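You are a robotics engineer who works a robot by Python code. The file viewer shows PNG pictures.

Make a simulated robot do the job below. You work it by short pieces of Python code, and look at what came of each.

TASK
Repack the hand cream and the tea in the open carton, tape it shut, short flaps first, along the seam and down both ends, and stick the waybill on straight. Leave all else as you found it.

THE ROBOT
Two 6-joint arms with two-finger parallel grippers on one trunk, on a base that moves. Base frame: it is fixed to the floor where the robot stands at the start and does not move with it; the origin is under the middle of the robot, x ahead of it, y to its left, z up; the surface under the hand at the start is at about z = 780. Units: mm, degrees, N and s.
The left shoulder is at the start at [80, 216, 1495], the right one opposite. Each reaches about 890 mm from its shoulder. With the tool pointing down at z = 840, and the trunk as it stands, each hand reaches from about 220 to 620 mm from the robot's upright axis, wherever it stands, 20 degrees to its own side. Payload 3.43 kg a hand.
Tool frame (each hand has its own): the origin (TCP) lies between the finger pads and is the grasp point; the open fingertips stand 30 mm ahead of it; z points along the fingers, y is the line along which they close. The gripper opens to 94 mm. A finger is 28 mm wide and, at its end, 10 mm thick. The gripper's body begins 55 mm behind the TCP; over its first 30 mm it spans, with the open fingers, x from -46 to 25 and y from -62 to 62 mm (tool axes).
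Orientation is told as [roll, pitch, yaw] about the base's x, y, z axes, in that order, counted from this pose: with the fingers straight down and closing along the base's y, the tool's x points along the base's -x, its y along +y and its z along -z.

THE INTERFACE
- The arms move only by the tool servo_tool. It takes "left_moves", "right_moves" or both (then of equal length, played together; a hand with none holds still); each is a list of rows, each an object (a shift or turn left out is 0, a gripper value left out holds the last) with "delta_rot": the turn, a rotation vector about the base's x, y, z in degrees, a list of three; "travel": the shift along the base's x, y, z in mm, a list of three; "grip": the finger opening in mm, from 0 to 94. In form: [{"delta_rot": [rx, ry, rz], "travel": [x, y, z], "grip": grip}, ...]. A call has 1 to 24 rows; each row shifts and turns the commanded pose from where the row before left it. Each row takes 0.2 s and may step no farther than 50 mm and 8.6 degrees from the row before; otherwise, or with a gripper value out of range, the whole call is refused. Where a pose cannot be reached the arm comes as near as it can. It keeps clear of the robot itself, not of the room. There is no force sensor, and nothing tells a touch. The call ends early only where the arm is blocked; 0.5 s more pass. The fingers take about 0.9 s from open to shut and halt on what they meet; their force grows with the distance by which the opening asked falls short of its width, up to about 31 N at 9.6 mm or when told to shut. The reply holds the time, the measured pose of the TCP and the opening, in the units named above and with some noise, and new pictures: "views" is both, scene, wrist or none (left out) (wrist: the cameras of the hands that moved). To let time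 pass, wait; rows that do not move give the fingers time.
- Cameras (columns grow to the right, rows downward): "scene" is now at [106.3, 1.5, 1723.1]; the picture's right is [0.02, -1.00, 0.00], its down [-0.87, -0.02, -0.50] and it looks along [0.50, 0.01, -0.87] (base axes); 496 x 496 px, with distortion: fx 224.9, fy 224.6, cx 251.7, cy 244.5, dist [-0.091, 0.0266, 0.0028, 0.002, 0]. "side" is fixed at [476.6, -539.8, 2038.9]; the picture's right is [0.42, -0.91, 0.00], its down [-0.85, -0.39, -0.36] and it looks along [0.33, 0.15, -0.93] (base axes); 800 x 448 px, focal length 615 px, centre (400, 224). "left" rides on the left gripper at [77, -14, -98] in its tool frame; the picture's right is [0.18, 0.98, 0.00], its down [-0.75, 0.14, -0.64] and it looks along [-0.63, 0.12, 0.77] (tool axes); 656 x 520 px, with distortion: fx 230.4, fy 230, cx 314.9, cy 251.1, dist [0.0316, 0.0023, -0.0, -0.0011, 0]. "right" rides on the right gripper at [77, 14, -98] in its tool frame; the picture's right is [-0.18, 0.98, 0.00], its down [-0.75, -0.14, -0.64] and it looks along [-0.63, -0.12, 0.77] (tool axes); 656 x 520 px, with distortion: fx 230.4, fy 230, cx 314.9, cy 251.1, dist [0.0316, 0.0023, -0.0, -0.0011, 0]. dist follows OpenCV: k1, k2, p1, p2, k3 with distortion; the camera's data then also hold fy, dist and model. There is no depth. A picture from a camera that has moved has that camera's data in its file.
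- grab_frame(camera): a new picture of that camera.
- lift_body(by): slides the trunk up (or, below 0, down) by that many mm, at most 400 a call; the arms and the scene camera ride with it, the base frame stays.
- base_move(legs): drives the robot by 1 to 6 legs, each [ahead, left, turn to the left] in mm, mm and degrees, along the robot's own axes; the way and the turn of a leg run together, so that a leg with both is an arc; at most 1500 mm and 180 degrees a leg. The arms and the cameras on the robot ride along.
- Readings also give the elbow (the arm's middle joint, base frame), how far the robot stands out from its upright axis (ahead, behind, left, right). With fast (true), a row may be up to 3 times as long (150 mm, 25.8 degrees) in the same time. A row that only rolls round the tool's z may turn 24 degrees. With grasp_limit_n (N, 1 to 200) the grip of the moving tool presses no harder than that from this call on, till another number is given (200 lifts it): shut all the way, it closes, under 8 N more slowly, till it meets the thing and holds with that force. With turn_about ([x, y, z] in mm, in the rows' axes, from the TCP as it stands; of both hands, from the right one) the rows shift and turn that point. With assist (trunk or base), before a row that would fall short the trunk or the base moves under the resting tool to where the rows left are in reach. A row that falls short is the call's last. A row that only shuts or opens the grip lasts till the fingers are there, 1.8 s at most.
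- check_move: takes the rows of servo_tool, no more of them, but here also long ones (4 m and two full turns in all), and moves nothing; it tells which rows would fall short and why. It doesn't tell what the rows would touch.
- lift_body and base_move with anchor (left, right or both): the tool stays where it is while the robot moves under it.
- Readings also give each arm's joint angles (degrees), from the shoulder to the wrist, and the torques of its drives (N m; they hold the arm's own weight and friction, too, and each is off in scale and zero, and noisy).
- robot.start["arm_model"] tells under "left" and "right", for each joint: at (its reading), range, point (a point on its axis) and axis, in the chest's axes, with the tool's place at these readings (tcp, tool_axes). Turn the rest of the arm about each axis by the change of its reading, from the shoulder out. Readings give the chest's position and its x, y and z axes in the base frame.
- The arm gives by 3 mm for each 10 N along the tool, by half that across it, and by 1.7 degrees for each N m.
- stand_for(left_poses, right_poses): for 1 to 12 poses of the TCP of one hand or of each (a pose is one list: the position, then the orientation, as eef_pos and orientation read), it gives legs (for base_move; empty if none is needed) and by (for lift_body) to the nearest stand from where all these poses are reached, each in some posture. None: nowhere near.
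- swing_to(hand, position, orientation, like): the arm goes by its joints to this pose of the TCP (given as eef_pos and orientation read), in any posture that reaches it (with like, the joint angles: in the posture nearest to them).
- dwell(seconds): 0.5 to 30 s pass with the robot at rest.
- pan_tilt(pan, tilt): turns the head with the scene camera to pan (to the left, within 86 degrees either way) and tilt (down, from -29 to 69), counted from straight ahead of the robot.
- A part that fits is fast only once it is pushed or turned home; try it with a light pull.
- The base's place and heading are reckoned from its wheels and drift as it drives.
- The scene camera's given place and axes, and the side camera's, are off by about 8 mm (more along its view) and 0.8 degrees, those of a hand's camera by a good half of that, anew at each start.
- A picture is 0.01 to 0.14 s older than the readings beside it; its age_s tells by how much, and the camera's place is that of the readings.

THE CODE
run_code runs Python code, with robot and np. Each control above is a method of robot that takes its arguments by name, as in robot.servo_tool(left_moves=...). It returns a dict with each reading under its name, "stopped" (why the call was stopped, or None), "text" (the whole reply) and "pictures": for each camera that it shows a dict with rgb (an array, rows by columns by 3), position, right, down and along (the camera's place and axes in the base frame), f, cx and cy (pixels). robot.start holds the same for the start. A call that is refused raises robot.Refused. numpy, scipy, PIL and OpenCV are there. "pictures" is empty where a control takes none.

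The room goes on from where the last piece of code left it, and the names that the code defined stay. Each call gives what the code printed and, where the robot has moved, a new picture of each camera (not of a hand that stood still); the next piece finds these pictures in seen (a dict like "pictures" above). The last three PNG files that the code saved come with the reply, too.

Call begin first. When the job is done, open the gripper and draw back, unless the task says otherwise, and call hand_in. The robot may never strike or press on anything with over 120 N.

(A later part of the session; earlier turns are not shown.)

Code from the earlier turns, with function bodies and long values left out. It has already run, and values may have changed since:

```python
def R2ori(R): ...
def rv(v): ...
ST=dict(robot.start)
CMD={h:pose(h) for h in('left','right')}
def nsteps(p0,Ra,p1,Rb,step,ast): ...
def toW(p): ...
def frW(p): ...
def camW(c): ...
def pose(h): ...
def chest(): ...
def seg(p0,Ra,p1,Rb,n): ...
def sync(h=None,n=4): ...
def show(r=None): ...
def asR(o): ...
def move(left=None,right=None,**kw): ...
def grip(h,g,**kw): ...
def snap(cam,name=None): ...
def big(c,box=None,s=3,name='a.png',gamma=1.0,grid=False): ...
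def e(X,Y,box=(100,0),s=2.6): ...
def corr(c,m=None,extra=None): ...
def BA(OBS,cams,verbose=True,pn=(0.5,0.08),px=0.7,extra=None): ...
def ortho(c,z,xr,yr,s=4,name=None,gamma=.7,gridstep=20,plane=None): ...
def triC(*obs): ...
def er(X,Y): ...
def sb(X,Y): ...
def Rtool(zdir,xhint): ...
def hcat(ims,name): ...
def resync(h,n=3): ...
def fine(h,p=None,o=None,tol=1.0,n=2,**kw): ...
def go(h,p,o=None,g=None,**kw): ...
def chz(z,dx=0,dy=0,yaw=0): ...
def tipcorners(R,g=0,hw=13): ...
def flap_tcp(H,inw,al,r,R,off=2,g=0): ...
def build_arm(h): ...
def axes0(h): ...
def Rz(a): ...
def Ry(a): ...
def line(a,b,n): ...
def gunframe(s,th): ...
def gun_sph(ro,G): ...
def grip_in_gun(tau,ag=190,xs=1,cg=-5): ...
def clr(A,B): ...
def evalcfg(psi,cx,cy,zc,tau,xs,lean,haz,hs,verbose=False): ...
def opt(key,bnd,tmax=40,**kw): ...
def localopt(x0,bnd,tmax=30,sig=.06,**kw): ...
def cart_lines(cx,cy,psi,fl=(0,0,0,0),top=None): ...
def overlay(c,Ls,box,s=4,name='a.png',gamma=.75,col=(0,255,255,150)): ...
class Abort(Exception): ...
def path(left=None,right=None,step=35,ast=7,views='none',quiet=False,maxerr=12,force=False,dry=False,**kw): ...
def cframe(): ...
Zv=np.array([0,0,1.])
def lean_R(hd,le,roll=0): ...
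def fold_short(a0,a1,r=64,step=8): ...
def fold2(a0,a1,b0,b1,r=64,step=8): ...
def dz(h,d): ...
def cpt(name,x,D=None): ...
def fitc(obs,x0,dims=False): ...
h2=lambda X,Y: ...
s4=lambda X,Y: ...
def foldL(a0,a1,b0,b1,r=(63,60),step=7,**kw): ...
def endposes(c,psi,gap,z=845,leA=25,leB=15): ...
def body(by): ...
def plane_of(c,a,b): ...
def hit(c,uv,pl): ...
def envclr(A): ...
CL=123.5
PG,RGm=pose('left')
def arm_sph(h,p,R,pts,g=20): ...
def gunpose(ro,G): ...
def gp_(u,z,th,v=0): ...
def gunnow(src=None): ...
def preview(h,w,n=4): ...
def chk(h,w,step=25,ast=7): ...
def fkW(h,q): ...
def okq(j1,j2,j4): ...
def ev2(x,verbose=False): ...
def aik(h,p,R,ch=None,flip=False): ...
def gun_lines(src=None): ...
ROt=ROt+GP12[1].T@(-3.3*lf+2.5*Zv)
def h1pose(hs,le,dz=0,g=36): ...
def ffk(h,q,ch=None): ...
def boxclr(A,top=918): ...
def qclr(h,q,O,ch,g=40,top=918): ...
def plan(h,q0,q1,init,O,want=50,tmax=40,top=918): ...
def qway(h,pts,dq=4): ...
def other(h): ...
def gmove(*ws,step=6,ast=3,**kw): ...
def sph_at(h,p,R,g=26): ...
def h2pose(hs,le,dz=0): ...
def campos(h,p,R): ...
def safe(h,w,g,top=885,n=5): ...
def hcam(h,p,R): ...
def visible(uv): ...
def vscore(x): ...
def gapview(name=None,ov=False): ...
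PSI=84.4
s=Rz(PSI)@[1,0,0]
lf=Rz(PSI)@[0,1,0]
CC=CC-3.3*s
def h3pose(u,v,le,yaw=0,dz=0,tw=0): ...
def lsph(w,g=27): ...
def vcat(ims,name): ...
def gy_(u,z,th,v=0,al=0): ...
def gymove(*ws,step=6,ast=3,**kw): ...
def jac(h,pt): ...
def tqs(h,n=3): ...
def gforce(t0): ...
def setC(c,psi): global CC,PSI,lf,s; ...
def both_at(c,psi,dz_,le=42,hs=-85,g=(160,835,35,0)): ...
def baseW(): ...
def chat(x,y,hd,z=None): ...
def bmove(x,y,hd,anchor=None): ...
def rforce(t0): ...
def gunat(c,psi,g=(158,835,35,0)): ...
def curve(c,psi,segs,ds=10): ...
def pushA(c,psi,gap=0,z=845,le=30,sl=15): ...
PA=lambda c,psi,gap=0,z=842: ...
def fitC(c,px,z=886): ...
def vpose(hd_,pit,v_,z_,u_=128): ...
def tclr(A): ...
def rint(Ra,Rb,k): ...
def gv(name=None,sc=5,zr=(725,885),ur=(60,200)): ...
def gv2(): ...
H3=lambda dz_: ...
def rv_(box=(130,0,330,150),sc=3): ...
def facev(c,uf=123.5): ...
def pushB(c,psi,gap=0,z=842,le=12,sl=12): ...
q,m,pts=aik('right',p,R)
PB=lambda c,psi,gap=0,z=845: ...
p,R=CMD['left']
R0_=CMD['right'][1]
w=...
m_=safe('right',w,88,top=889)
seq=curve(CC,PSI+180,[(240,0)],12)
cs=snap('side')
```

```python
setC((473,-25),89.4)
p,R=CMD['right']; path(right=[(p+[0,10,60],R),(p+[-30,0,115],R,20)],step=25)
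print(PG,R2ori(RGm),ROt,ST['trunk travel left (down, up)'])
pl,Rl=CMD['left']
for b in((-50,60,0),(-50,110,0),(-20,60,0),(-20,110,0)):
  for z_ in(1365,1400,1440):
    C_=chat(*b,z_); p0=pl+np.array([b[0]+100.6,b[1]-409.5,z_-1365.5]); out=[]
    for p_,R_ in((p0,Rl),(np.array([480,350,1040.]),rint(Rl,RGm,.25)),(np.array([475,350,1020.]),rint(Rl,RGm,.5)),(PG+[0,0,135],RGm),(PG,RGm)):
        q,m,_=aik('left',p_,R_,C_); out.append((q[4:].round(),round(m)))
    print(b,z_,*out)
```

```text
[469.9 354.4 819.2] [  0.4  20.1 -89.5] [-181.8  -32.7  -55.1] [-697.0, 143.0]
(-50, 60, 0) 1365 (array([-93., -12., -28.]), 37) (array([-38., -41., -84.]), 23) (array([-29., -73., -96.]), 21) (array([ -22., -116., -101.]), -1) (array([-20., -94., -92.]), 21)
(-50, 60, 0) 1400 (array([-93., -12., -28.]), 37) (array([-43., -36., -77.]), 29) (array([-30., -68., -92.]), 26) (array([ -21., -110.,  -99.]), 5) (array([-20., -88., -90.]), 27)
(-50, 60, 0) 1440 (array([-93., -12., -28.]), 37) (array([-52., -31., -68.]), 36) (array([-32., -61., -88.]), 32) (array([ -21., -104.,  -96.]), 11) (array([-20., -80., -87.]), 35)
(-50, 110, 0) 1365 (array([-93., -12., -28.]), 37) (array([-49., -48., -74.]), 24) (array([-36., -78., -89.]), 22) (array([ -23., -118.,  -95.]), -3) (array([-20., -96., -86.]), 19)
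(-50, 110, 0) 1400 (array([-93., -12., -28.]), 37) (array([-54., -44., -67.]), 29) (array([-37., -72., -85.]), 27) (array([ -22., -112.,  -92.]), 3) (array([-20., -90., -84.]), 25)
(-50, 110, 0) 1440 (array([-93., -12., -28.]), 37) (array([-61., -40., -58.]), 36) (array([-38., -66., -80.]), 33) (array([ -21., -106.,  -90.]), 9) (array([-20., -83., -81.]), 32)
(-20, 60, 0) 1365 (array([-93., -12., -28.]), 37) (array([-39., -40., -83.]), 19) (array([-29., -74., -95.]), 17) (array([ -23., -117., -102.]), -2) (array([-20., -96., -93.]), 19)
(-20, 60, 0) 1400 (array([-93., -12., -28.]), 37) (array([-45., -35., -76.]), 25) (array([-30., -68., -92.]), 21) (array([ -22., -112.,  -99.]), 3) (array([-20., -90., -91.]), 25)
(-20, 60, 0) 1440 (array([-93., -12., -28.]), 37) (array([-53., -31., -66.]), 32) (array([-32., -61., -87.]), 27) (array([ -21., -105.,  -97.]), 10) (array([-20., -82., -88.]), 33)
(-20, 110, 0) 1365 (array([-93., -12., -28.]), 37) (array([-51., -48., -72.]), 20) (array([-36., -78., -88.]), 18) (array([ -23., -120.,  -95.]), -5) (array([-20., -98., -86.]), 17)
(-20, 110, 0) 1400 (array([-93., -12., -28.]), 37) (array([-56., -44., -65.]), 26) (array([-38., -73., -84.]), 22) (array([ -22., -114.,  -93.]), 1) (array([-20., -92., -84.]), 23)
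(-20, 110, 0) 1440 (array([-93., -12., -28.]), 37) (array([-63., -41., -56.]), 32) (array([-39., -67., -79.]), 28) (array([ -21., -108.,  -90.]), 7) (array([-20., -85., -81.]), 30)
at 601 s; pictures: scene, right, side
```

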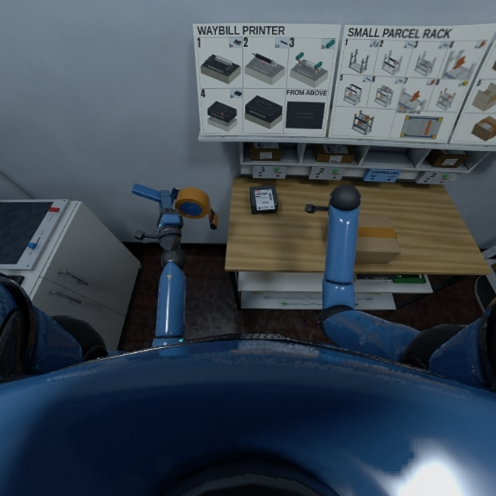

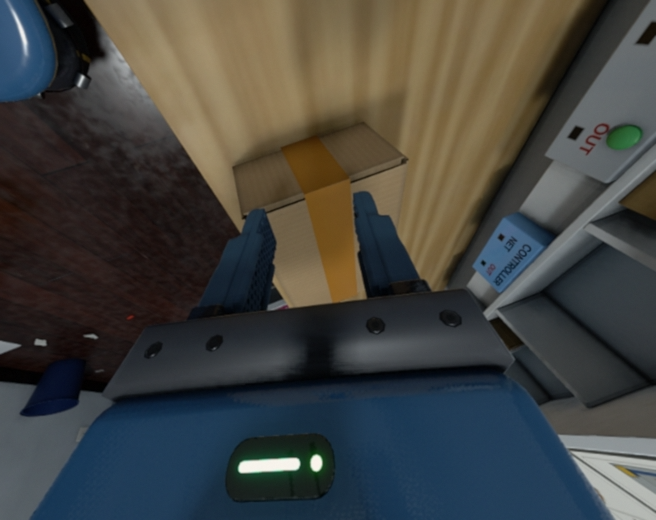

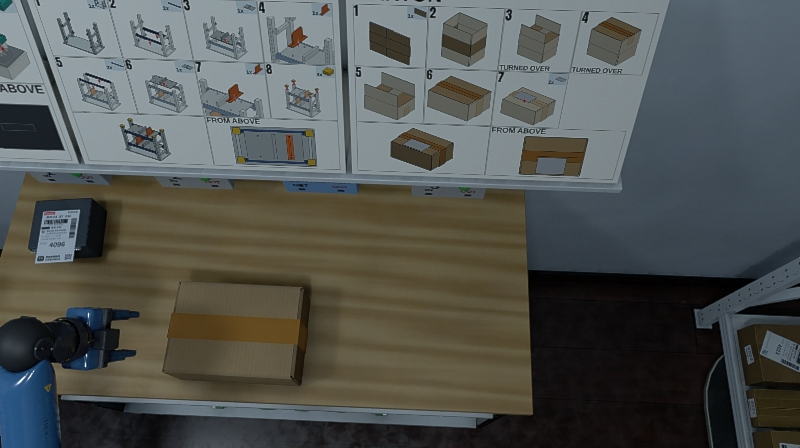

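```python
p,R=CMD['left']; path(left=[(p+[-30,0,0],R)],step=15,quiet=True)
bmove(-45,60,0); body(60); show()
pl,Rl=CMD['left']
w=[(np.array([480,352,1050.]),rint(Rl,RGm,.25)),(np.array([475,354,1010.]),rint(Rl,RGm,.55)),(PG+[0,0,110],RGm),(PG+[0,0,25],RGm)]
m_=safe('left',w,27,top=889); print(chk('left',w)['text'][:200])
if min(m_[:3])>12 and m_[4]>15:
    path(left=w,step=18,ast=6); show()
    cs=snap('side'); overlay(cs,gun_lines((PG,RGm)),(0,190,300,420),3.5)
```

```text
base [-46.   76.1   0.8] None [('left', array([  55.9, -335.8,    1.4])), ('right', array([  58.7, -331.2,   -4. ]))]
left [ 490.2  377.5 1120.2] [102.   27.8 -66.6] open 26.3 q [  4.9 -13.8   0.  114.  -93.2 -12.1 -27.5] dev [0. 0. 0.]
right [ 497.5 -194.4 1044.8] [ 16.3 -11.5 -93. ] open 19.6 q [   2.2   14.4    0.   111.4  -12.1 -109.    84.2] dev [0. 0. 0.]
chest [ -45.5   72.9 1424.8] t 606.4 stopped None
clear: arm,env,carton,table,joint*5,sing [296.7  91.4  52.6  -7.3  59.4  16.9]
every row is in reach
left [471.6 354.3 844.8] [  0.3  20.  -89.6] open 26.3 q [ -1.3  13.9   0.   75.  -20.  -89.  -88.6] dev [ 1.7 -0.1  0.6]
right [ 497.5 -194.4 1045.2] [ 16.3 -11.5 -93. ] open 19.6 q [   2.2   14.4    0.   111.4  -12.1 -109.1   84.1] dev [0.  0.  0.4]
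chest [ -45.6   73.  1424.9] t 611.5 stopped None
at 611 s; pictures: scene, right, left, side, a.png
```

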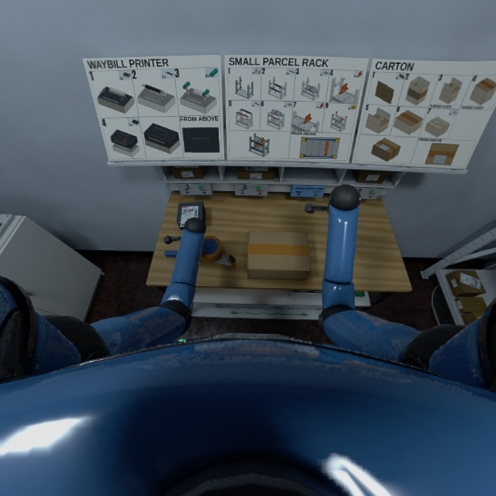

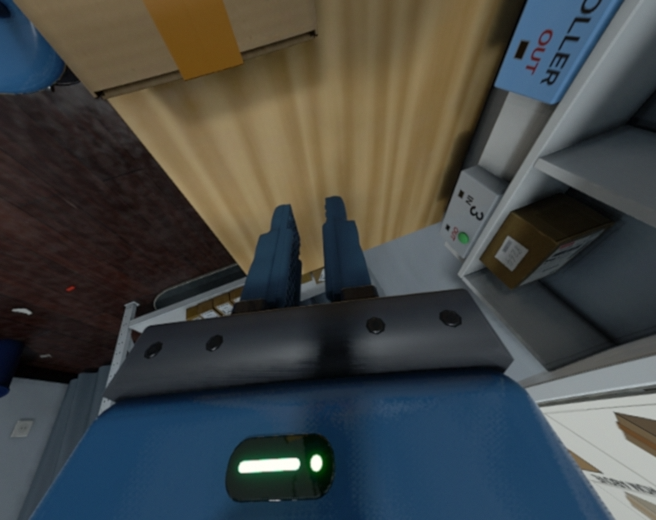

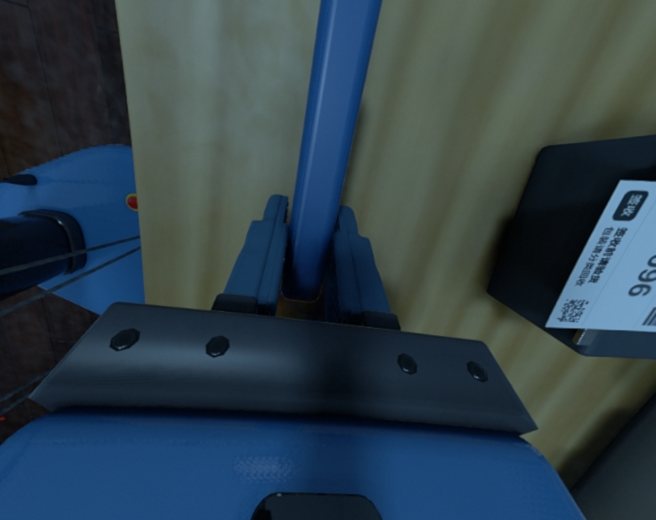

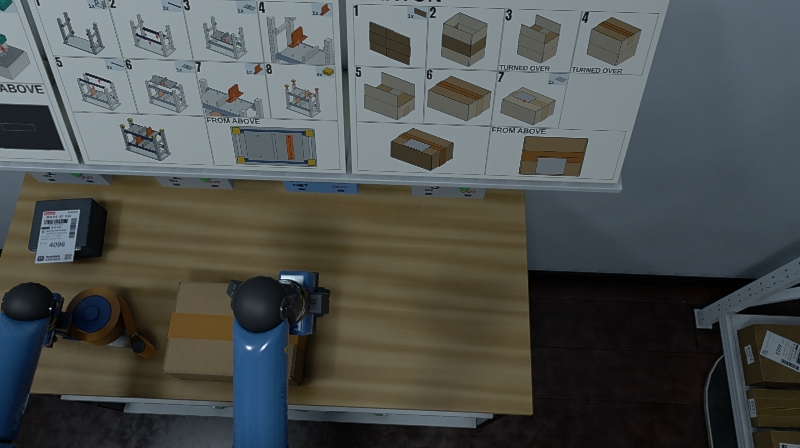

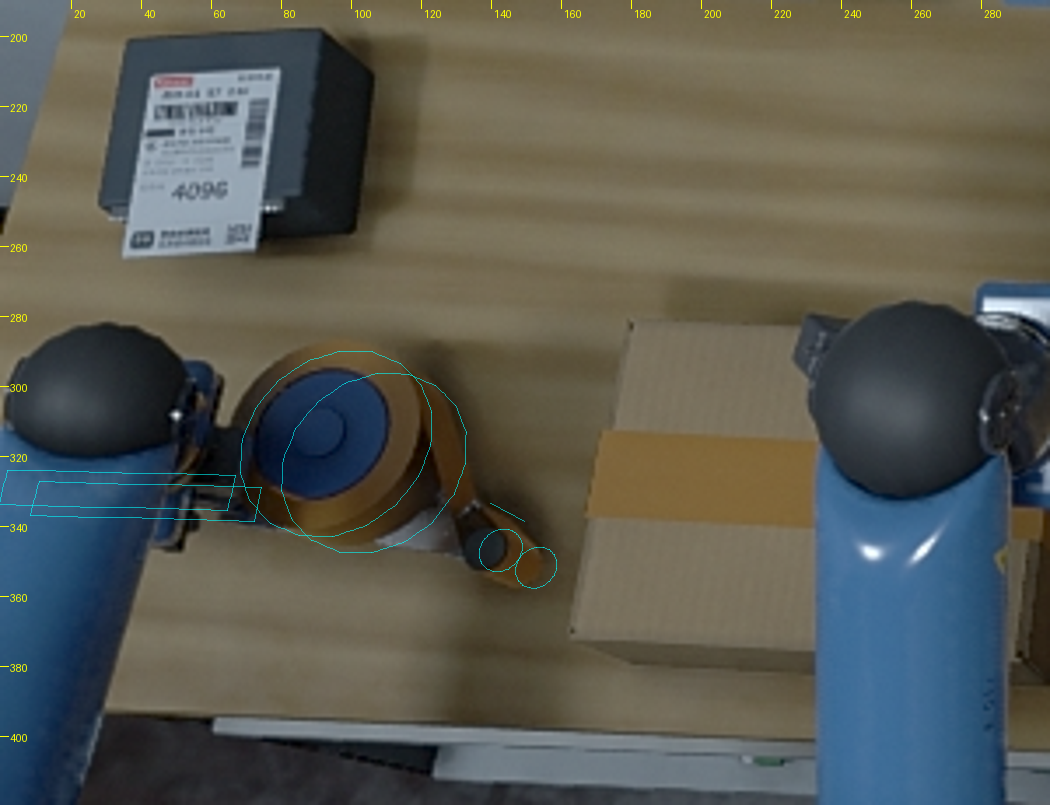

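```python
path(left=[(PG+[0,0,8],RGm)],step=6,quiet=True); t0=tqs('left')
for d_ in(3,1,-1):
    path(left=[(PG+[0,0,d_],RGm)],step=2,quiet=True); print(pose('left')[0].round(1)); gforce(t0)
grip('left',52); HOLD=False
ca=snap('left')
path(left=[(PG-45*RGm[:,2],RGm),(PG-45*RGm[:,2]+[0,0,60],RGm)],step=12); show()
cs=snap('side'); overlay(cs,gun_lines((PG,RGm)),(0,190,300,420),3.5)
```

```text
[471.  353.3 823.9]
   F(u,v,z) [-1.   0.  -0.3] M about v -0.21
[471.5 352.6 821.6]
   F(u,v,z) [-1.5 -0.1 -0. ] M about v -0.35
[470.2 354.6 819. ]
   F(u,v,z) [-0.1 -0.1  1.6] M about v -0.21
left [469.7 336.  921.1] [  0.4  20.  -89.6] open 52.3 q [  -3.6   13.4    0.    89.3  -20.5 -102.9  -91.3] dev [ 0.  -2.9 -0.4]
right [ 496.4 -194.1 1044.6] [ 16.3 -11.5 -93. ] open 19.6 q [   2.2   14.4    0.   111.4  -12.1 -109.1   84.1] dev [-1.1  0.4 -0.2]
chest [ -46.7   71.8 1425.7] t 618.9 stopped None
at 619 s; pictures: scene, left, side, a.png
```

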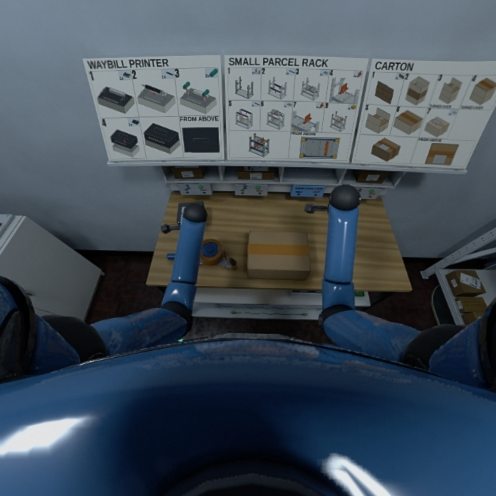

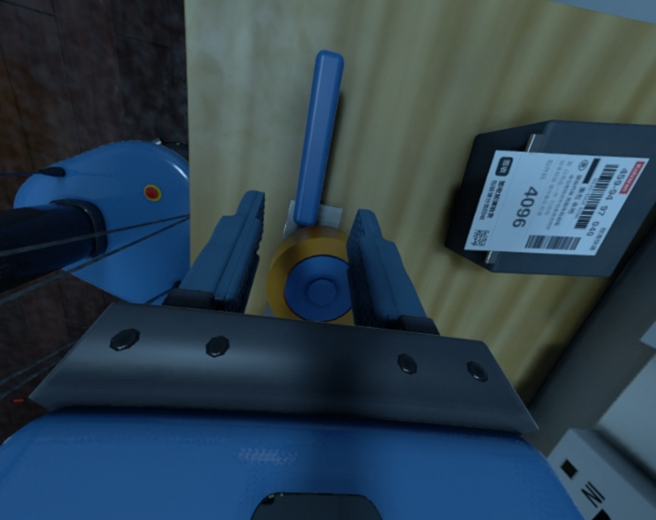

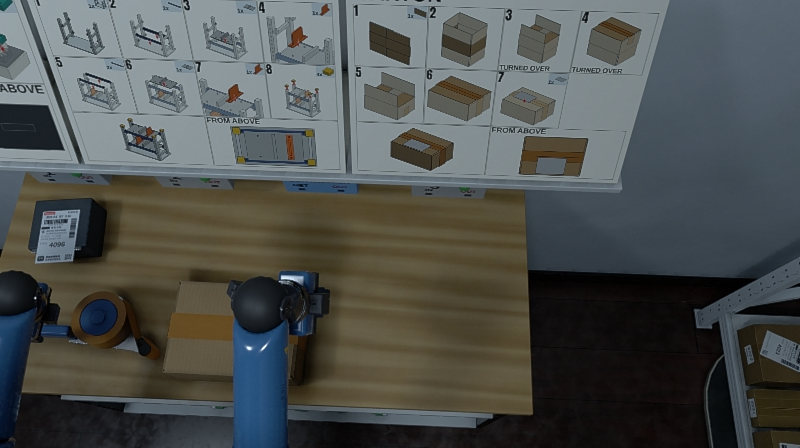

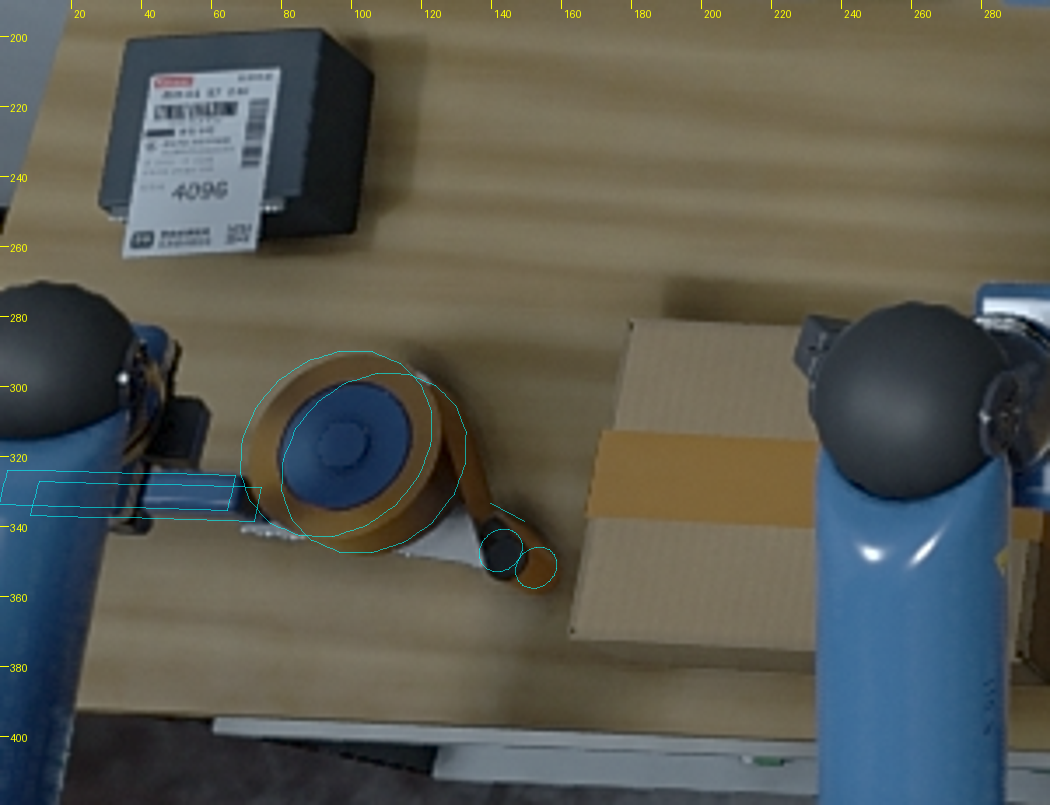

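```python
def endp(c,psi,gap,z=846,leA=22,leB=5): return endposes(c,psi,gap,z,leA,leB)
rot=[(np.array([473,-25.])+k*np.array([27,-12.]),89.4*(1-k)) for k in np.linspace(0,1,7)]
for b in((-46,73,0),(-40,0,0),(-10,0,0)):
  for z_ in(1425,1470):
    C_=chat(*b,z_); out=[]
    for c_,psi_ in rot:
        r_,l=endp(c_,psi_,0); ql,ml,pl_=aik('left',*l,C_); qr,mr,pr_=aik('right',*r_,C_)
        Al=arm_sph('left',*l,pl_,80); Ar=arm_sph('right',*r_,pr_,80)
        out.append((round(ml),round(mr),round(clr(Al[3:],Ar[3:])),round(envclr(Al[6:]))))
    print(b,z_,*out,ql.round(),qr.round())
```

```text
(-46, 73, 0) 1425 (22, 17, 223, 134) (25, 20, 223, 91) (20, 25, 223, 53) (-22, 31, 223, 23) (-57, 36, 223, 6) (-87, 34, 194, -2) (-112, 31, 150, -8) [ -28.   58.    0.   12.    2.  -75. -153.] [-24. -15.   0. 111.  -9. -76.  24.]
(-46, 73, 0) 1470 (31, 26, 223, 134) (27, 28, 223, 91) (-2, 32, 223, 53) (-46, 39, 223, 23) (-79, 44, 223, 6) (-109, 43, 202, -3) (-133, 31, 160, -10) [ -28.   55.    0.   12.    2.  -72. -153.] [-24. -14.   0. 102.  -9. -68.  25.]
(-40, 0, 0) 1425 (20, 20, 223, 134) (22, 23, 223, 91) (26, 29, 223, 53) (10, 35, 223, 23) (-31, 36, 219, 6) (-58, 28, 177, -2) (-79, 18, 136, -9) [ -22.   57.    0.   12.    2.  -74. -158.] [-37.  -9.   0. 107. -13. -79.  37.]
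(-40, 0, 0) 1470 (28, 28, 223, 134) (31, 31, 223, 91) (18, 36, 223, 53) (-23, 43, 223, 23) (-54, 39, 223, 6) (-80, 28, 186, -3) (-101, 18, 149, -10) [ -22.   54.    0.   12.    2.  -71. -158.] [-37.  -9.   0.  98. -14. -72.  39.]
(-10, 0, 0) 1425 (18, 18, 223, 134) (20, 23, 223, 91) (22, 29, 223, 53) (26, 35, 223, 23) (3, 33, 207, 6) (-33, 25, 181, -4) (-55, 14, 139, -10) [ -23.   56.    0.   12.    2.  -73. -157.] [-41. -13.   0. 110. -14. -80.  41.]
(-10, 0, 0) 1470 (26, 26, 223, 134) (28, 30, 223, 91) (30, 36, 223, 53) (10, 44, 223, 23) (-30, 38, 223, 6) (-56, 25, 193, -5) (-77, 14, 155, -12) [ -23.   53.    0.   12.    2.  -70. -158.] [-41. -13.   0. 101. -15. -72.  43.]
at 619 s; pictures: none, as the robot has not moved
```

```python
def facep(c,ang,half,gap,z=846,le=12,sl=12,g=80):
    n=Rz(ang)@[1,0,0]  # outward normal
    R=lean_R(-n,le); t=np.cross(Zv,n); sg=1 if t[0]>0 else -1
    R=rv(n*sl*sg)@R
    if (R[:,2]@t)*sg<0: R=rv(-2*n*sl*sg)@R
    return (flap_tcp(np.array([c[0],c[1],z])+half*n,-n,0,0,R,gap,g),R)
def pairE(c,psi,gap,z=846): return facep(c,psi,CL,gap,z),facep(c,psi+180,CL,gap,z)
def pairS(c,psi,gap,z=846): return facep(c,psi+90,87,gap,z),facep(c,psi-90,87,gap,z)
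rot1=[(np.array([473,-25.])+k*np.array([30,-10.]),89.4+k*(45-89.4)) for k in np.linspace(0,1,7)]
rot2=[(np.array([503,-35.])+k*np.array([46,-1.]),45*(1-k)) for k in np.linspace(0,1,7)]
for b in((-40,0,0),(-20,-20,0)):
    C_=chat(*b,1425)
    for f,rot in((pairE,rot1),(pairS,rot2)):
        out=[]
        for c_,psi_ in rot[::2]:
            l,r_=f(c_,psi_,0); ql,ml,pl_=aik('left',*l,C_); qr,mr,pr_=aik('right',*r_,C_)
            Al=arm_sph('left',*l,pl_,80); Ar=arm_sph('right',*r_,pr_,80)
            out.append((round(ml),round(mr),round(clr(Al[3:],Ar[3:])),round(envclr(Al[6:])),round(envclr(Ar[6:]))))
        print(b,*out,l[1][:,2].round(2),r_[1][:,2].round(2))
```

```text
(-40, 0, 0) (31, 30, 217, 182, 186) (31, 32, 217, 126, 221) (32, 33, 217, 72, 249) (12, 33, 216, 28, 268) [-0.  -0.3 -1. ] [ 0.3  0.  -1. ]
(-40, 0, 0) (26, 28, 140, 244, 47) (33, 32, 144, 206, 66) (36, 33, 144, 161, 89) (37, 34, 144, 112, 112) [ 0.2 -0.2 -1. ] [ 0.2  0.2 -1. ]
(-20, -20, 0) (30, 30, 217, 182, 186) (29, 32, 217, 126, 221) (30, 33, 217, 72, 249) (24, 33, 206, 28, 268) [-0.  -0.3 -1. ] [ 0.3  0.  -1. ]
(-20, -20, 0) (27, 29, 144, 244, 47) (34, 30, 144, 206, 66) (34, 32, 144, 161, 89) (35, 34, 144, 112, 112) [ 0.2 -0.2 -1. ] [ 0.2  0.2 -1. ]
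at 619 s; pictures: none, as the robot has not moved
```

```python
bmove(-25,-15,0)
l,r_=pairE(CC,PSI,45,950)
pr,Rr=CMD['right']; print(pr,pose('left')[0])
Rmid=lean_R(np.array([1.,0,0]),15)
wr=[(np.array([490,-290,1010.]),rint(Rr,Rmid,.5),80),(np.array([480,-270,980.]),Rmid),r_]
wl=[(np.array([470,230,950.]),rint(CMD['left'][1],l[1],.5),80),l]
m1=safe('right',wr,80,top=889); m2=safe('left',wl,80,top=889)
if min(m1.min(),m2.min())>8:
    path(right=wr,step=25,ast=8); path(left=wl,step=25,ast=6); show()
    a=overlay(snap('left'),cart_lines(CC[0],CC[1],PSI,None,885),(100,30,560,330),2,None); b=overlay(snap('right'),cart_lines(CC[0],CC[1],PSI,None,885),(100,30,560,330),2,None); hcat([a,b],'a.png')
```

```text
base [-25.1 -11.3  -0.2] None [('left', array([ 21.9, -92.9,   0. ])), ('right', array([ 13.7, -91.6,   1. ]))]
[ 511.2 -286.1 1045.8] [491.5 246.  921.5]
clear: arm,env,carton,table,joint*5,sing [301.9  96.7  74.2 157.1  37.7 272.5]
clear: arm,env,carton,table,joint*5,sing [306.7 120.7  74.6 114.3  47.2 280.5]
left [469.  162.4 977.9] [ 12.3 -11.6 -93.3] open 80.4 q [   0.5    5.8    0.   110.4   12.5 -104.1  -88.1] dev [ 0.2 -0.1 -0.8]
right [ 466.5 -213.7  978. ] [-12.2 -11.6  91.9] open 80.0 q [   4.2    5.4    0.   110.9   13.1 -104.7  -90.3] dev [ 1.6 -1.3 -0.7]
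chest [ -27.7  -13.9 1424.5] t 628.3 stopped None
at 628 s; pictures: scene, right, left, side, a.png
```

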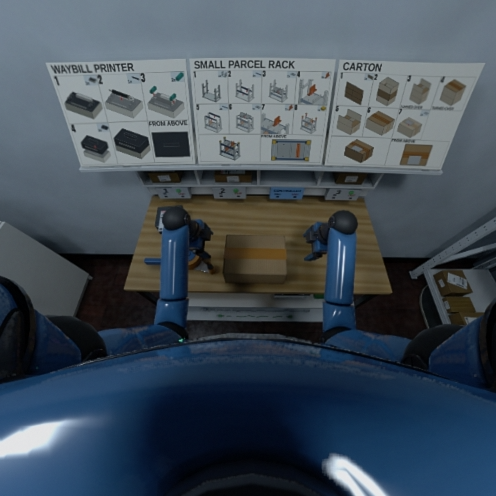

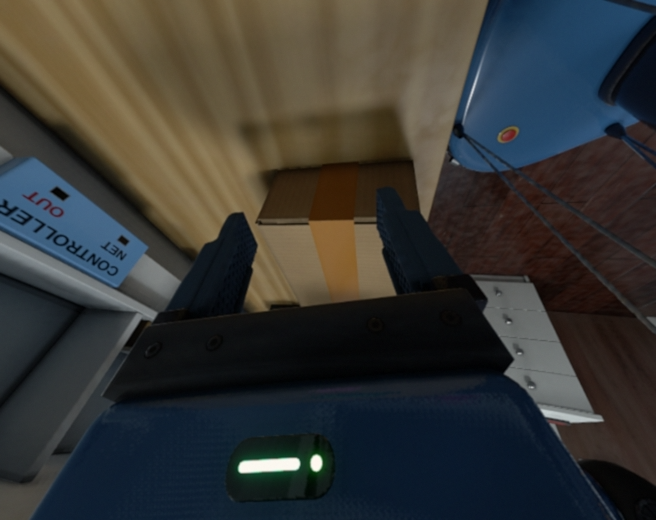

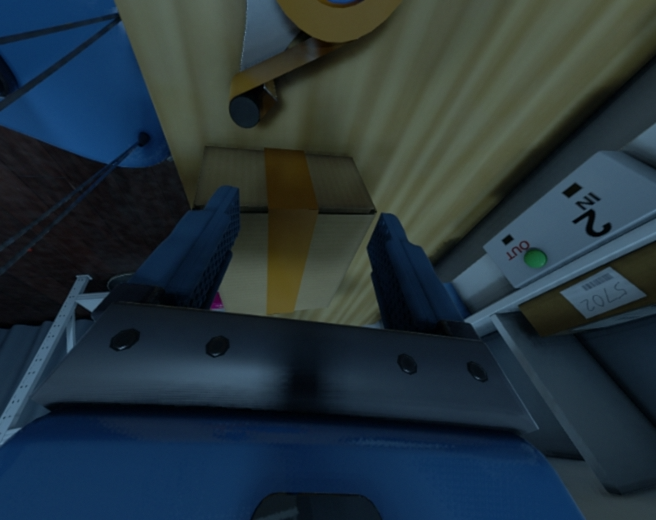

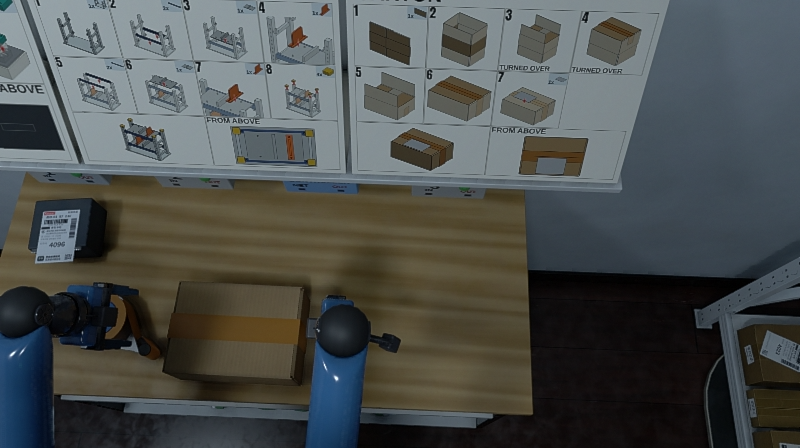

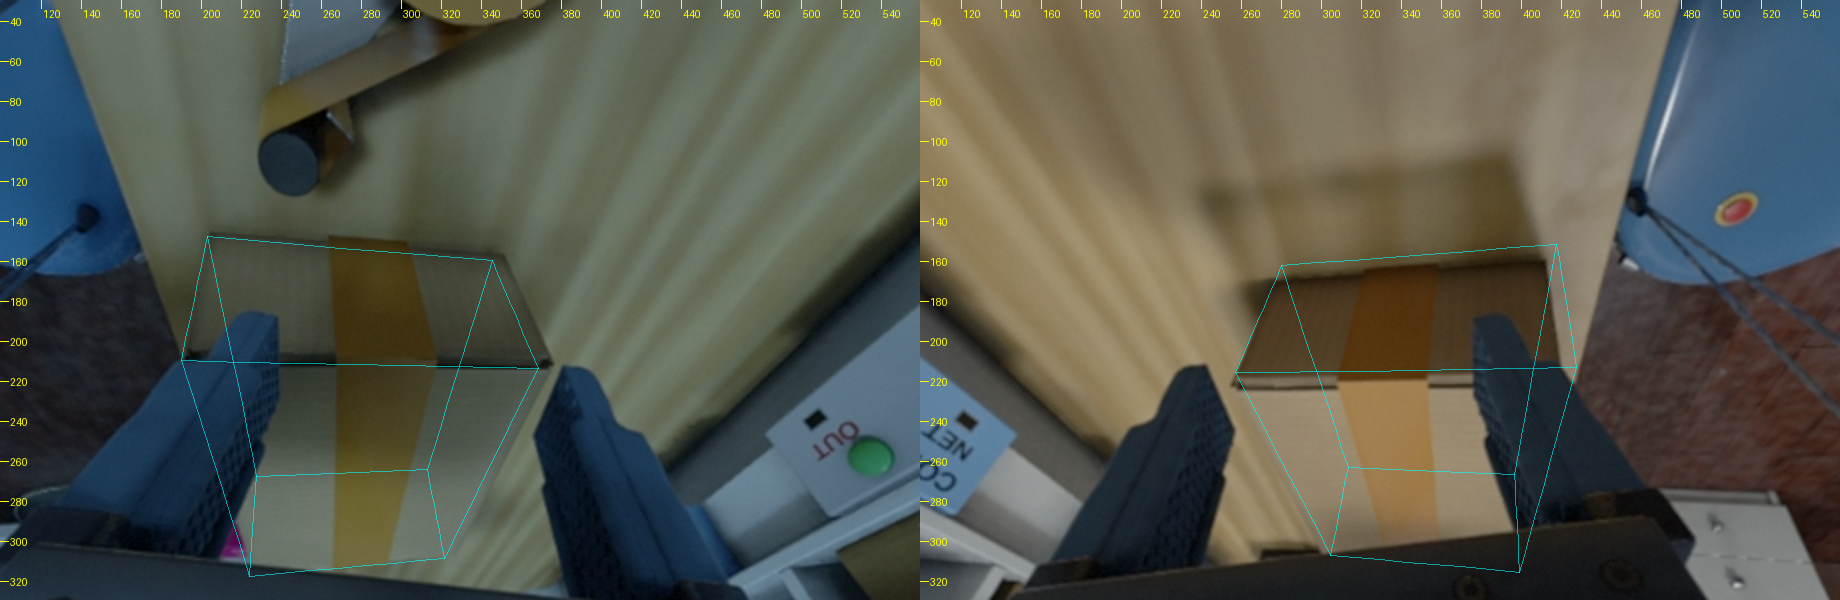

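```python
setC((477,-20.5),89.4)
def hforce(h,t0):
    p,R=pose(h); J=jac(h,p+30*R[:,2]); d=-(tqs(h,2)-t0); Wt=1/np.array([.5,.5,.3,.4,.15,.12,.05])
    return np.linalg.lstsq(J[:,:3]*Wt[:,None],d*Wt,rcond=None)[0].round(1)
def both(f,*a,step=8,ast=3):
    l,r_=f(*a); path(left=[l],right=[r_],step=step,ast=ast,quiet=True)
both(pairE,CC,PSI,12,930,step=15); both(pairE,CC,PSI,8,856,step=12)
tl,tr=tqs('left'),tqs('right')
for g_ in(2,-1,-4,-7):
    both(pairE,CC,PSI,g_,856,step=2); Fl,Fr=hforce('left',tl),hforce('right',tr); print(g_,Fl,Fr)
    if Fl@s>4.5 and -Fr@s>4.5: break
GAP=g_
```

```text
2 [-1.   1.3  1. ] [ 0.3  0.1 -0.6]
-1 [-1.1  3.6  1.4] [ 0.3 -2.3 -0.3]
-4 [-0.7 12.   0.9] [  0.7 -12.6  -1.8]
at 634 s; pictures: scene, right, left, side
```

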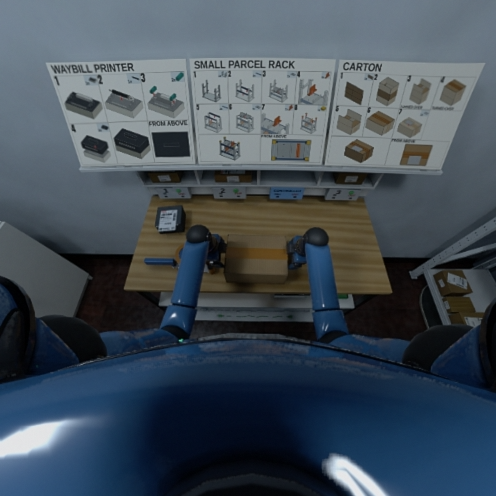

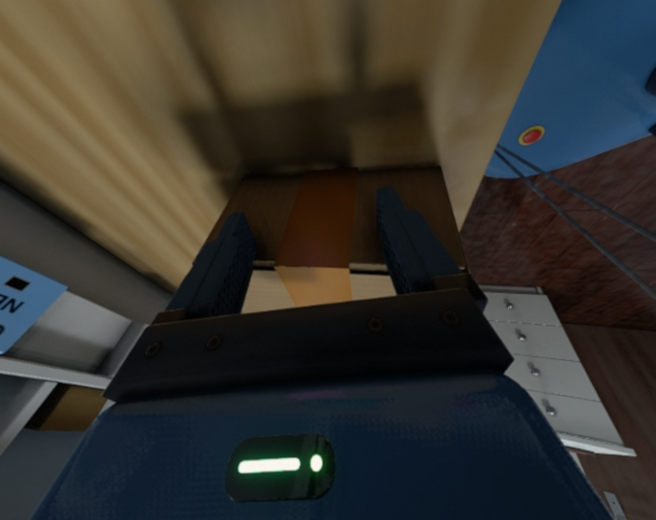

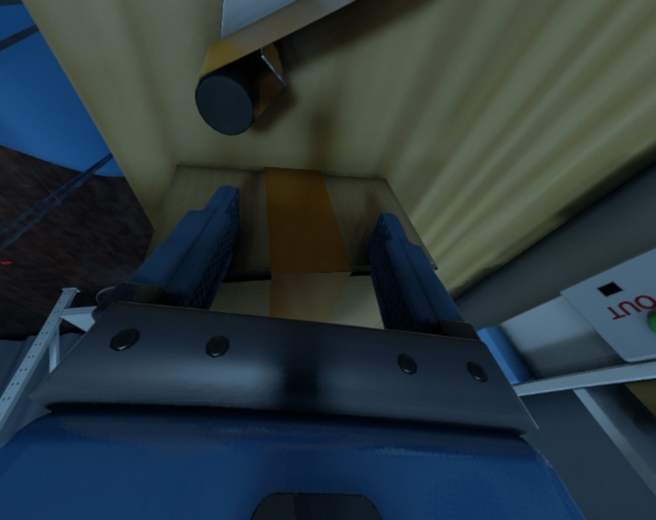

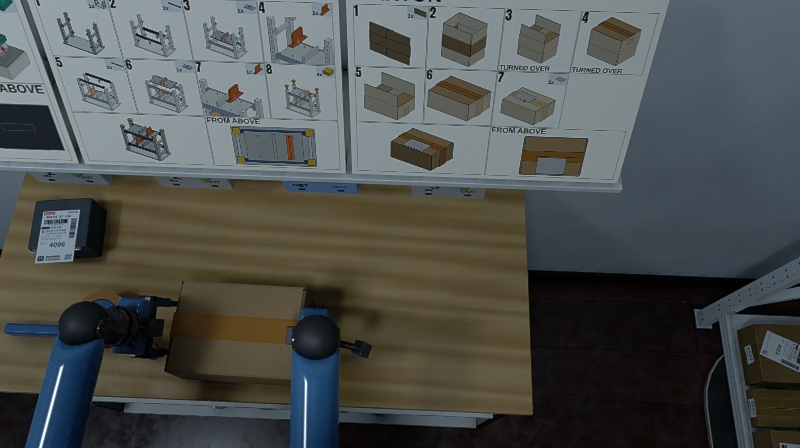

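```python
c0=CC[:2].copy(); rot1=[(c0+k*(np.array([503,-35.])-c0),89.4+k*(45-89.4)) for k in np.linspace(0,1,13)]
PP=[pairE(c_,p_,-3,856) for c_,p_ in rot1]
path(left=[a for a,b in PP],right=[b for a,b in PP],step=7,ast=2,quiet=True)
setC(*rot1[-1])
both(pairE,CC,PSI,15,856,step=6); both(pairE,CC,PSI,15,945,step=20)
cs=snap('side'); overlay(cs,cart_lines(CC[0],CC[1],PSI,None,885),(100,210,400,420),3.5); show()
l,r_=pairS(CC,PSI,25,945)
wl=[facep(CC,PSI+45,135,15,950),l]; wr=[facep(CC,PSI+225,135,15,950),r_]
safe('left',wl,80,top=889); safe('right',wr,80,top=889); path(left=wl,right=wr,dry=True)
```

```text
Traceback (most recent call last):
  File "code153", line 5, in <module>
    both(pairE,CC,PSI,15,856,step=6); both(pairE,CC,PSI,15,945,step=20)
                                      ~~~~^^^^^^^^^^^^^^^^^^^^^^^^^^^^^
  File "code152", line 6, in both
    l,r_=f(*a); path(left=[l],right=[r_],step=step,ast=ast,quiet=True)
                ~~~~^^^^^^^^^^^^^^^^^^^^^^^^^^^^^^^^^^^^^^^^^^^^^^^^^^
  File "code31", line 28, in path
    if h in T and envclr(sp[h][9:])<-5 and not force: raise Abort(f'{h} row {k} near ledge {p} {envclr(sp[h][9:])}')
                                                      ^^^^^^^^^^^^^^^^^^^^^^^^^^^^^^^^^^^^^^^^^^^^^^^^^^^^^^^^^^^^^^
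Abort: left row 1 near ledge [610.   80.7 920.3] -6.602197961614202
at 640 s; pictures: scene, right, left, side
```

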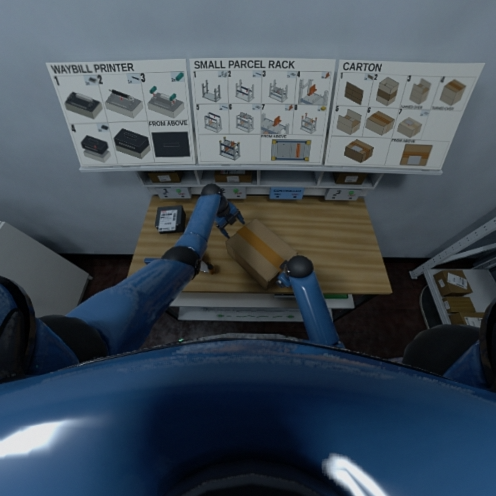

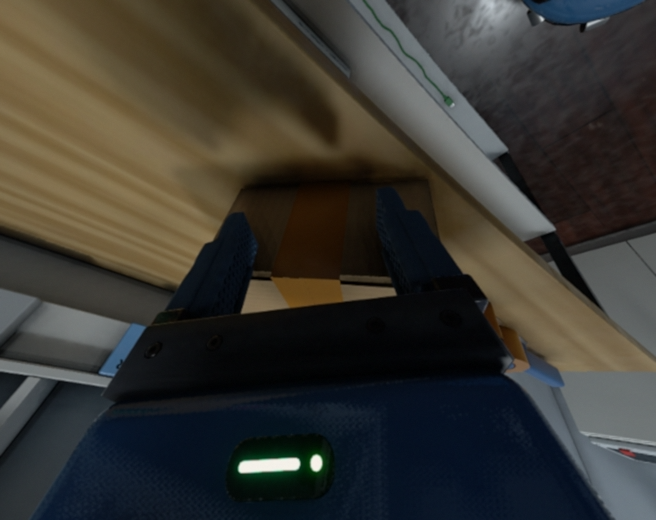

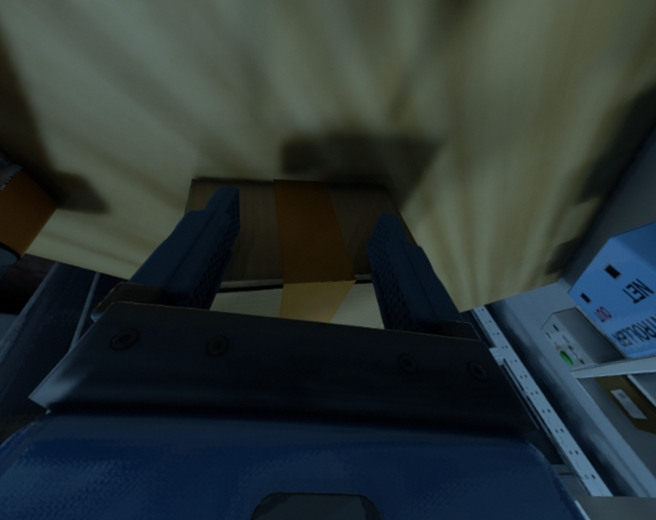

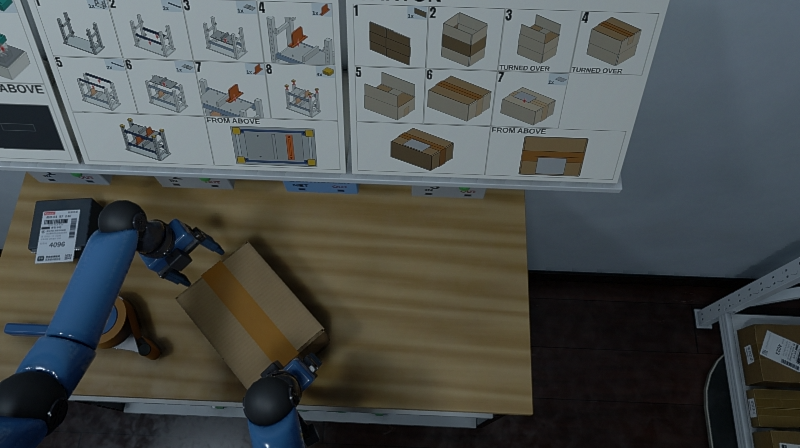

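```python
def pairS(c,psi,gap,z=850): return facep(c,psi+90,87,gap,z,8,18),facep(c,psi-90,87,gap,z,8,18)
l,r_=pairS(CC,PSI,20,935)
wl=[facep(CC+25*lf,PSI,CL,15,870,6,20),facep(CC+60*lf,PSI,CL,12,935,4,22),facep(CC,PSI+50,125,10,945,8,18),l,pairS(CC,PSI,12,850)[0]]
wr=[facep(CC,PSI+180,CL,15,900),facep(CC,PSI+180,CL,15,945),facep(CC,PSI+225,125,10,945,8,18),r_,pairS(CC,PSI,12,850)[1]]
m1=safe('left',wl[:4],80,top=889); m2=safe('right',wr[:4],80,top=889); path(left=wl,right=wr,dry=True)
print([round(envclr(arm_sph(h,*w_,aik(h,*w_)[2],80)[6:])) for h,W_ in(('left',wl),('right',wr)) for w_ in W_])
```

```text
clear: arm,env,carton,table,joint*5,sing [ 91.7  20.1  14.2  64.6  70.  215.2]
clear: arm,env,carton,table,joint*5,sing [127.   43.   16.6  71.9  73.  226.5]
arm-arm clearance 133 rows 22
[56, 76, 143, 221, 253, 252, 237, 130, 43, 63]
at 640 s; pictures: none, as the robot has not moved
```

```python
path(left=wl[:4],right=wr[:4],step=20,ast=7)
cs=snap('side'); overlay(cs,cart_lines(CC[0],CC[1],PSI,None,885),(100,210,400,420),3.5)
a=overlay(snap('left'),cart_lines(CC[0],CC[1],PSI,None,885),(60,60,600,330),1.7,None); b=overlay(snap('right'),cart_lines(CC[0],CC[1],PSI,None,885),(60,60,600,330),1.7,None); hcat([a,b],'b.png')
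```

```text
at 645 s; pictures: scene, right, left, side, a.png, b.png
```

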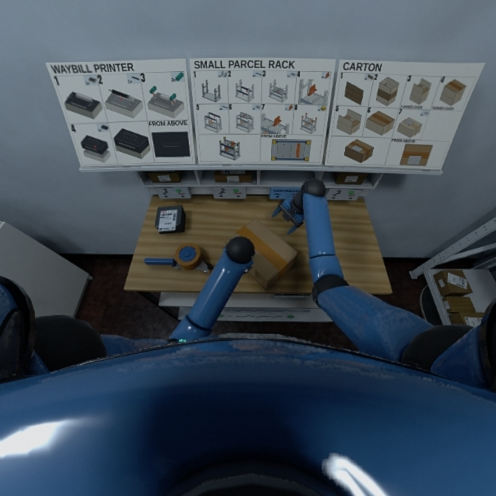

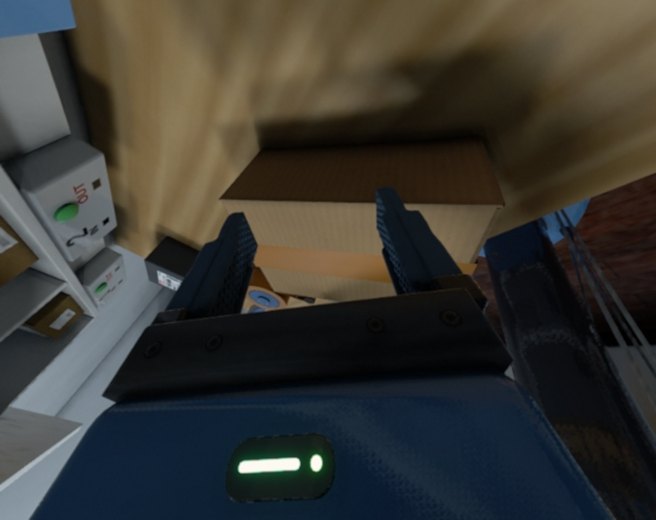

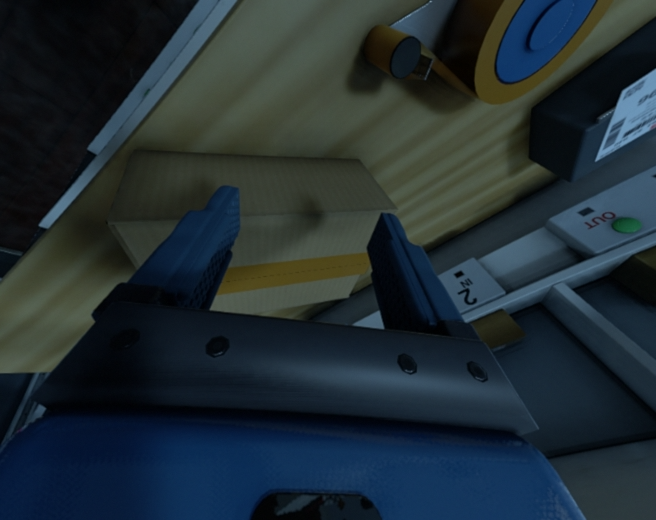

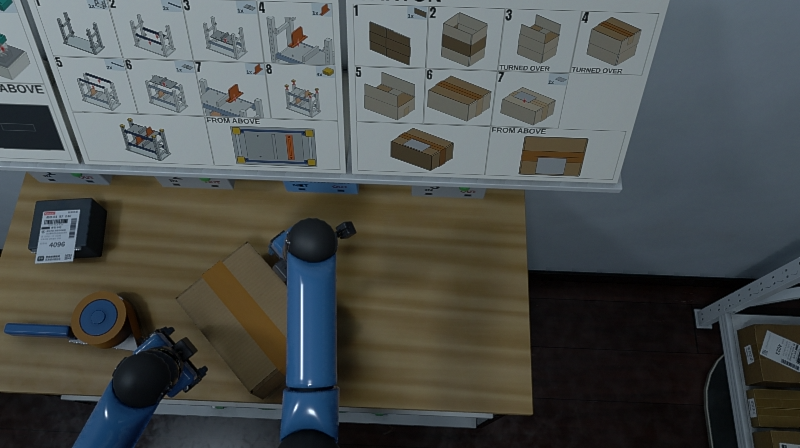

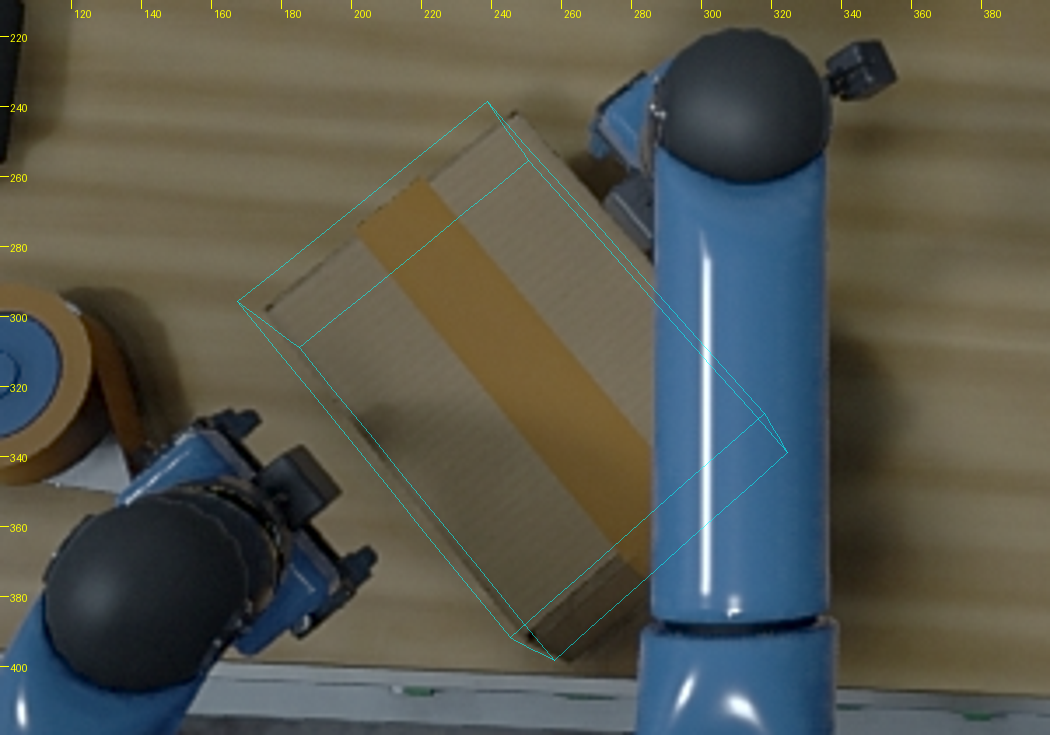

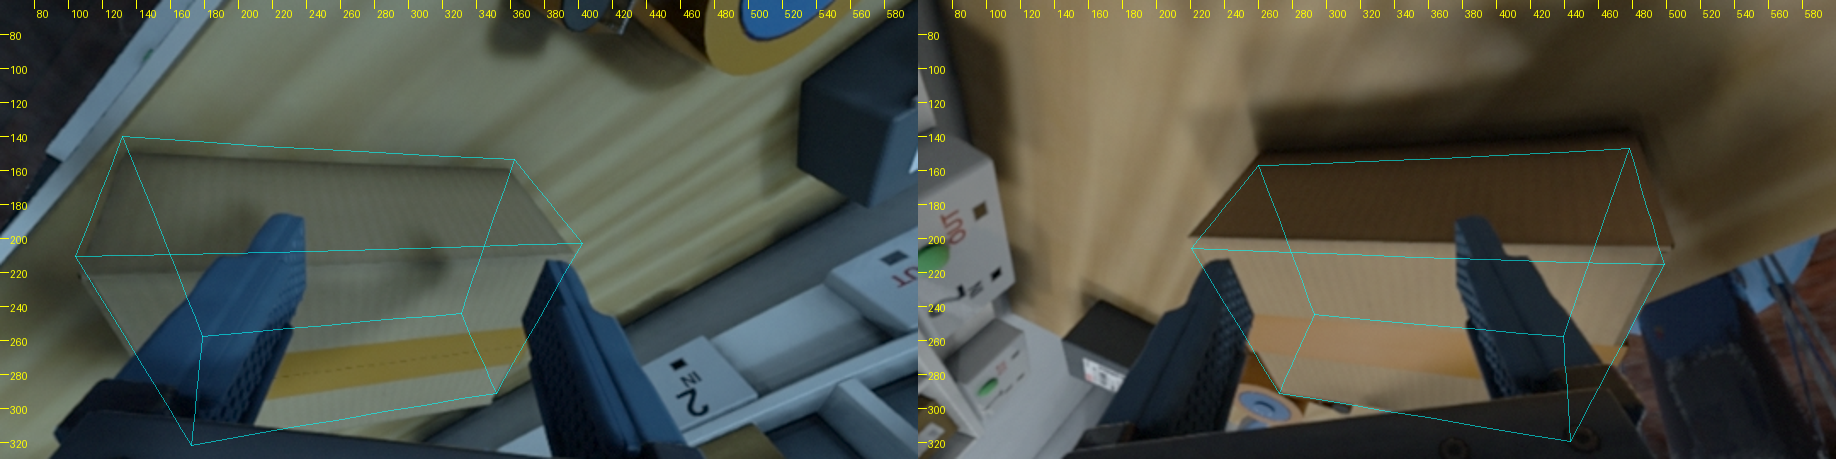

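```python
setC(CC-9*lf,45)
both(pairS,CC,PSI,14,920,step=12); both(pairS,CC,PSI,10,850,step=12)
tl,tr=tqs('left'),tqs('right')
for g_ in(3,0,-2,-4,-6):
    both(pairS,CC,PSI,g_,850,step=2); Fl,Fr=hforce('left',tl),hforce('right',tr); print(g_,Fl,Fr)
    if Fl@lf>6 and -Fr@lf>6: break
c0=CC[:2].copy(); rot2=[(c0+k*(np.array([553,-32.])-c0),45*(1-k)) for k in np.linspace(0,1,13)]
PP=[pairS(c_,p_,g_,850) for c_,p_ in rot2]
path(left=[a for a,b in PP],right=[b for a,b in PP],step=7,ast=2,quiet=True)
setC(*rot2[-1])
both(pairS,CC,PSI,15,850,step=5); both(pairS,CC,PSI,35,935,step=20)
cs=snap('side'); overlay(cs,cart_lines(549,-36,0,None,885),(100,190,400,400),3.5); show()
a=overlay(snap('left'),cart_lines(CC[0],CC[1],PSI,None,885),(60,60,600,330),1.7,None); b=overlay(snap('right'),cart_lines(CC[0],CC[1],PSI,None,885),(60,60,600,330),1.7,None); hcat([a,b],'b.png')
```

```text
3 [-0.8  0.7  0.2] [ 0.4  0.3 -0.2]
0 [-2.9  3.2 -0.7] [ 2.7 -2.6  0.2]
-2 [-4.9  5.2 -0.6] [ 4.9 -4.5  0.5]
left [543.3 105.4 964.8] [ 18.4  -7.4 -92.4] open 80.4 q [ -9.1  13.4   0.   97.2   4.8 -91.3 -81.1] dev [-0.5 -1.6  1.5]
right [ 548.3 -174.5  960.1] [-18.   -7.4  92.5] open 80.0 q [ -3.6  13.7   0.   96.3   6.6 -91.7 -86.4] dev [ 4.5 -3.5 -3.2]
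chest [ -27.4  -14.  1424.5] t 658.8 stopped None
at 659 s; pictures: scene, right, left, side, a.png, b.png
```

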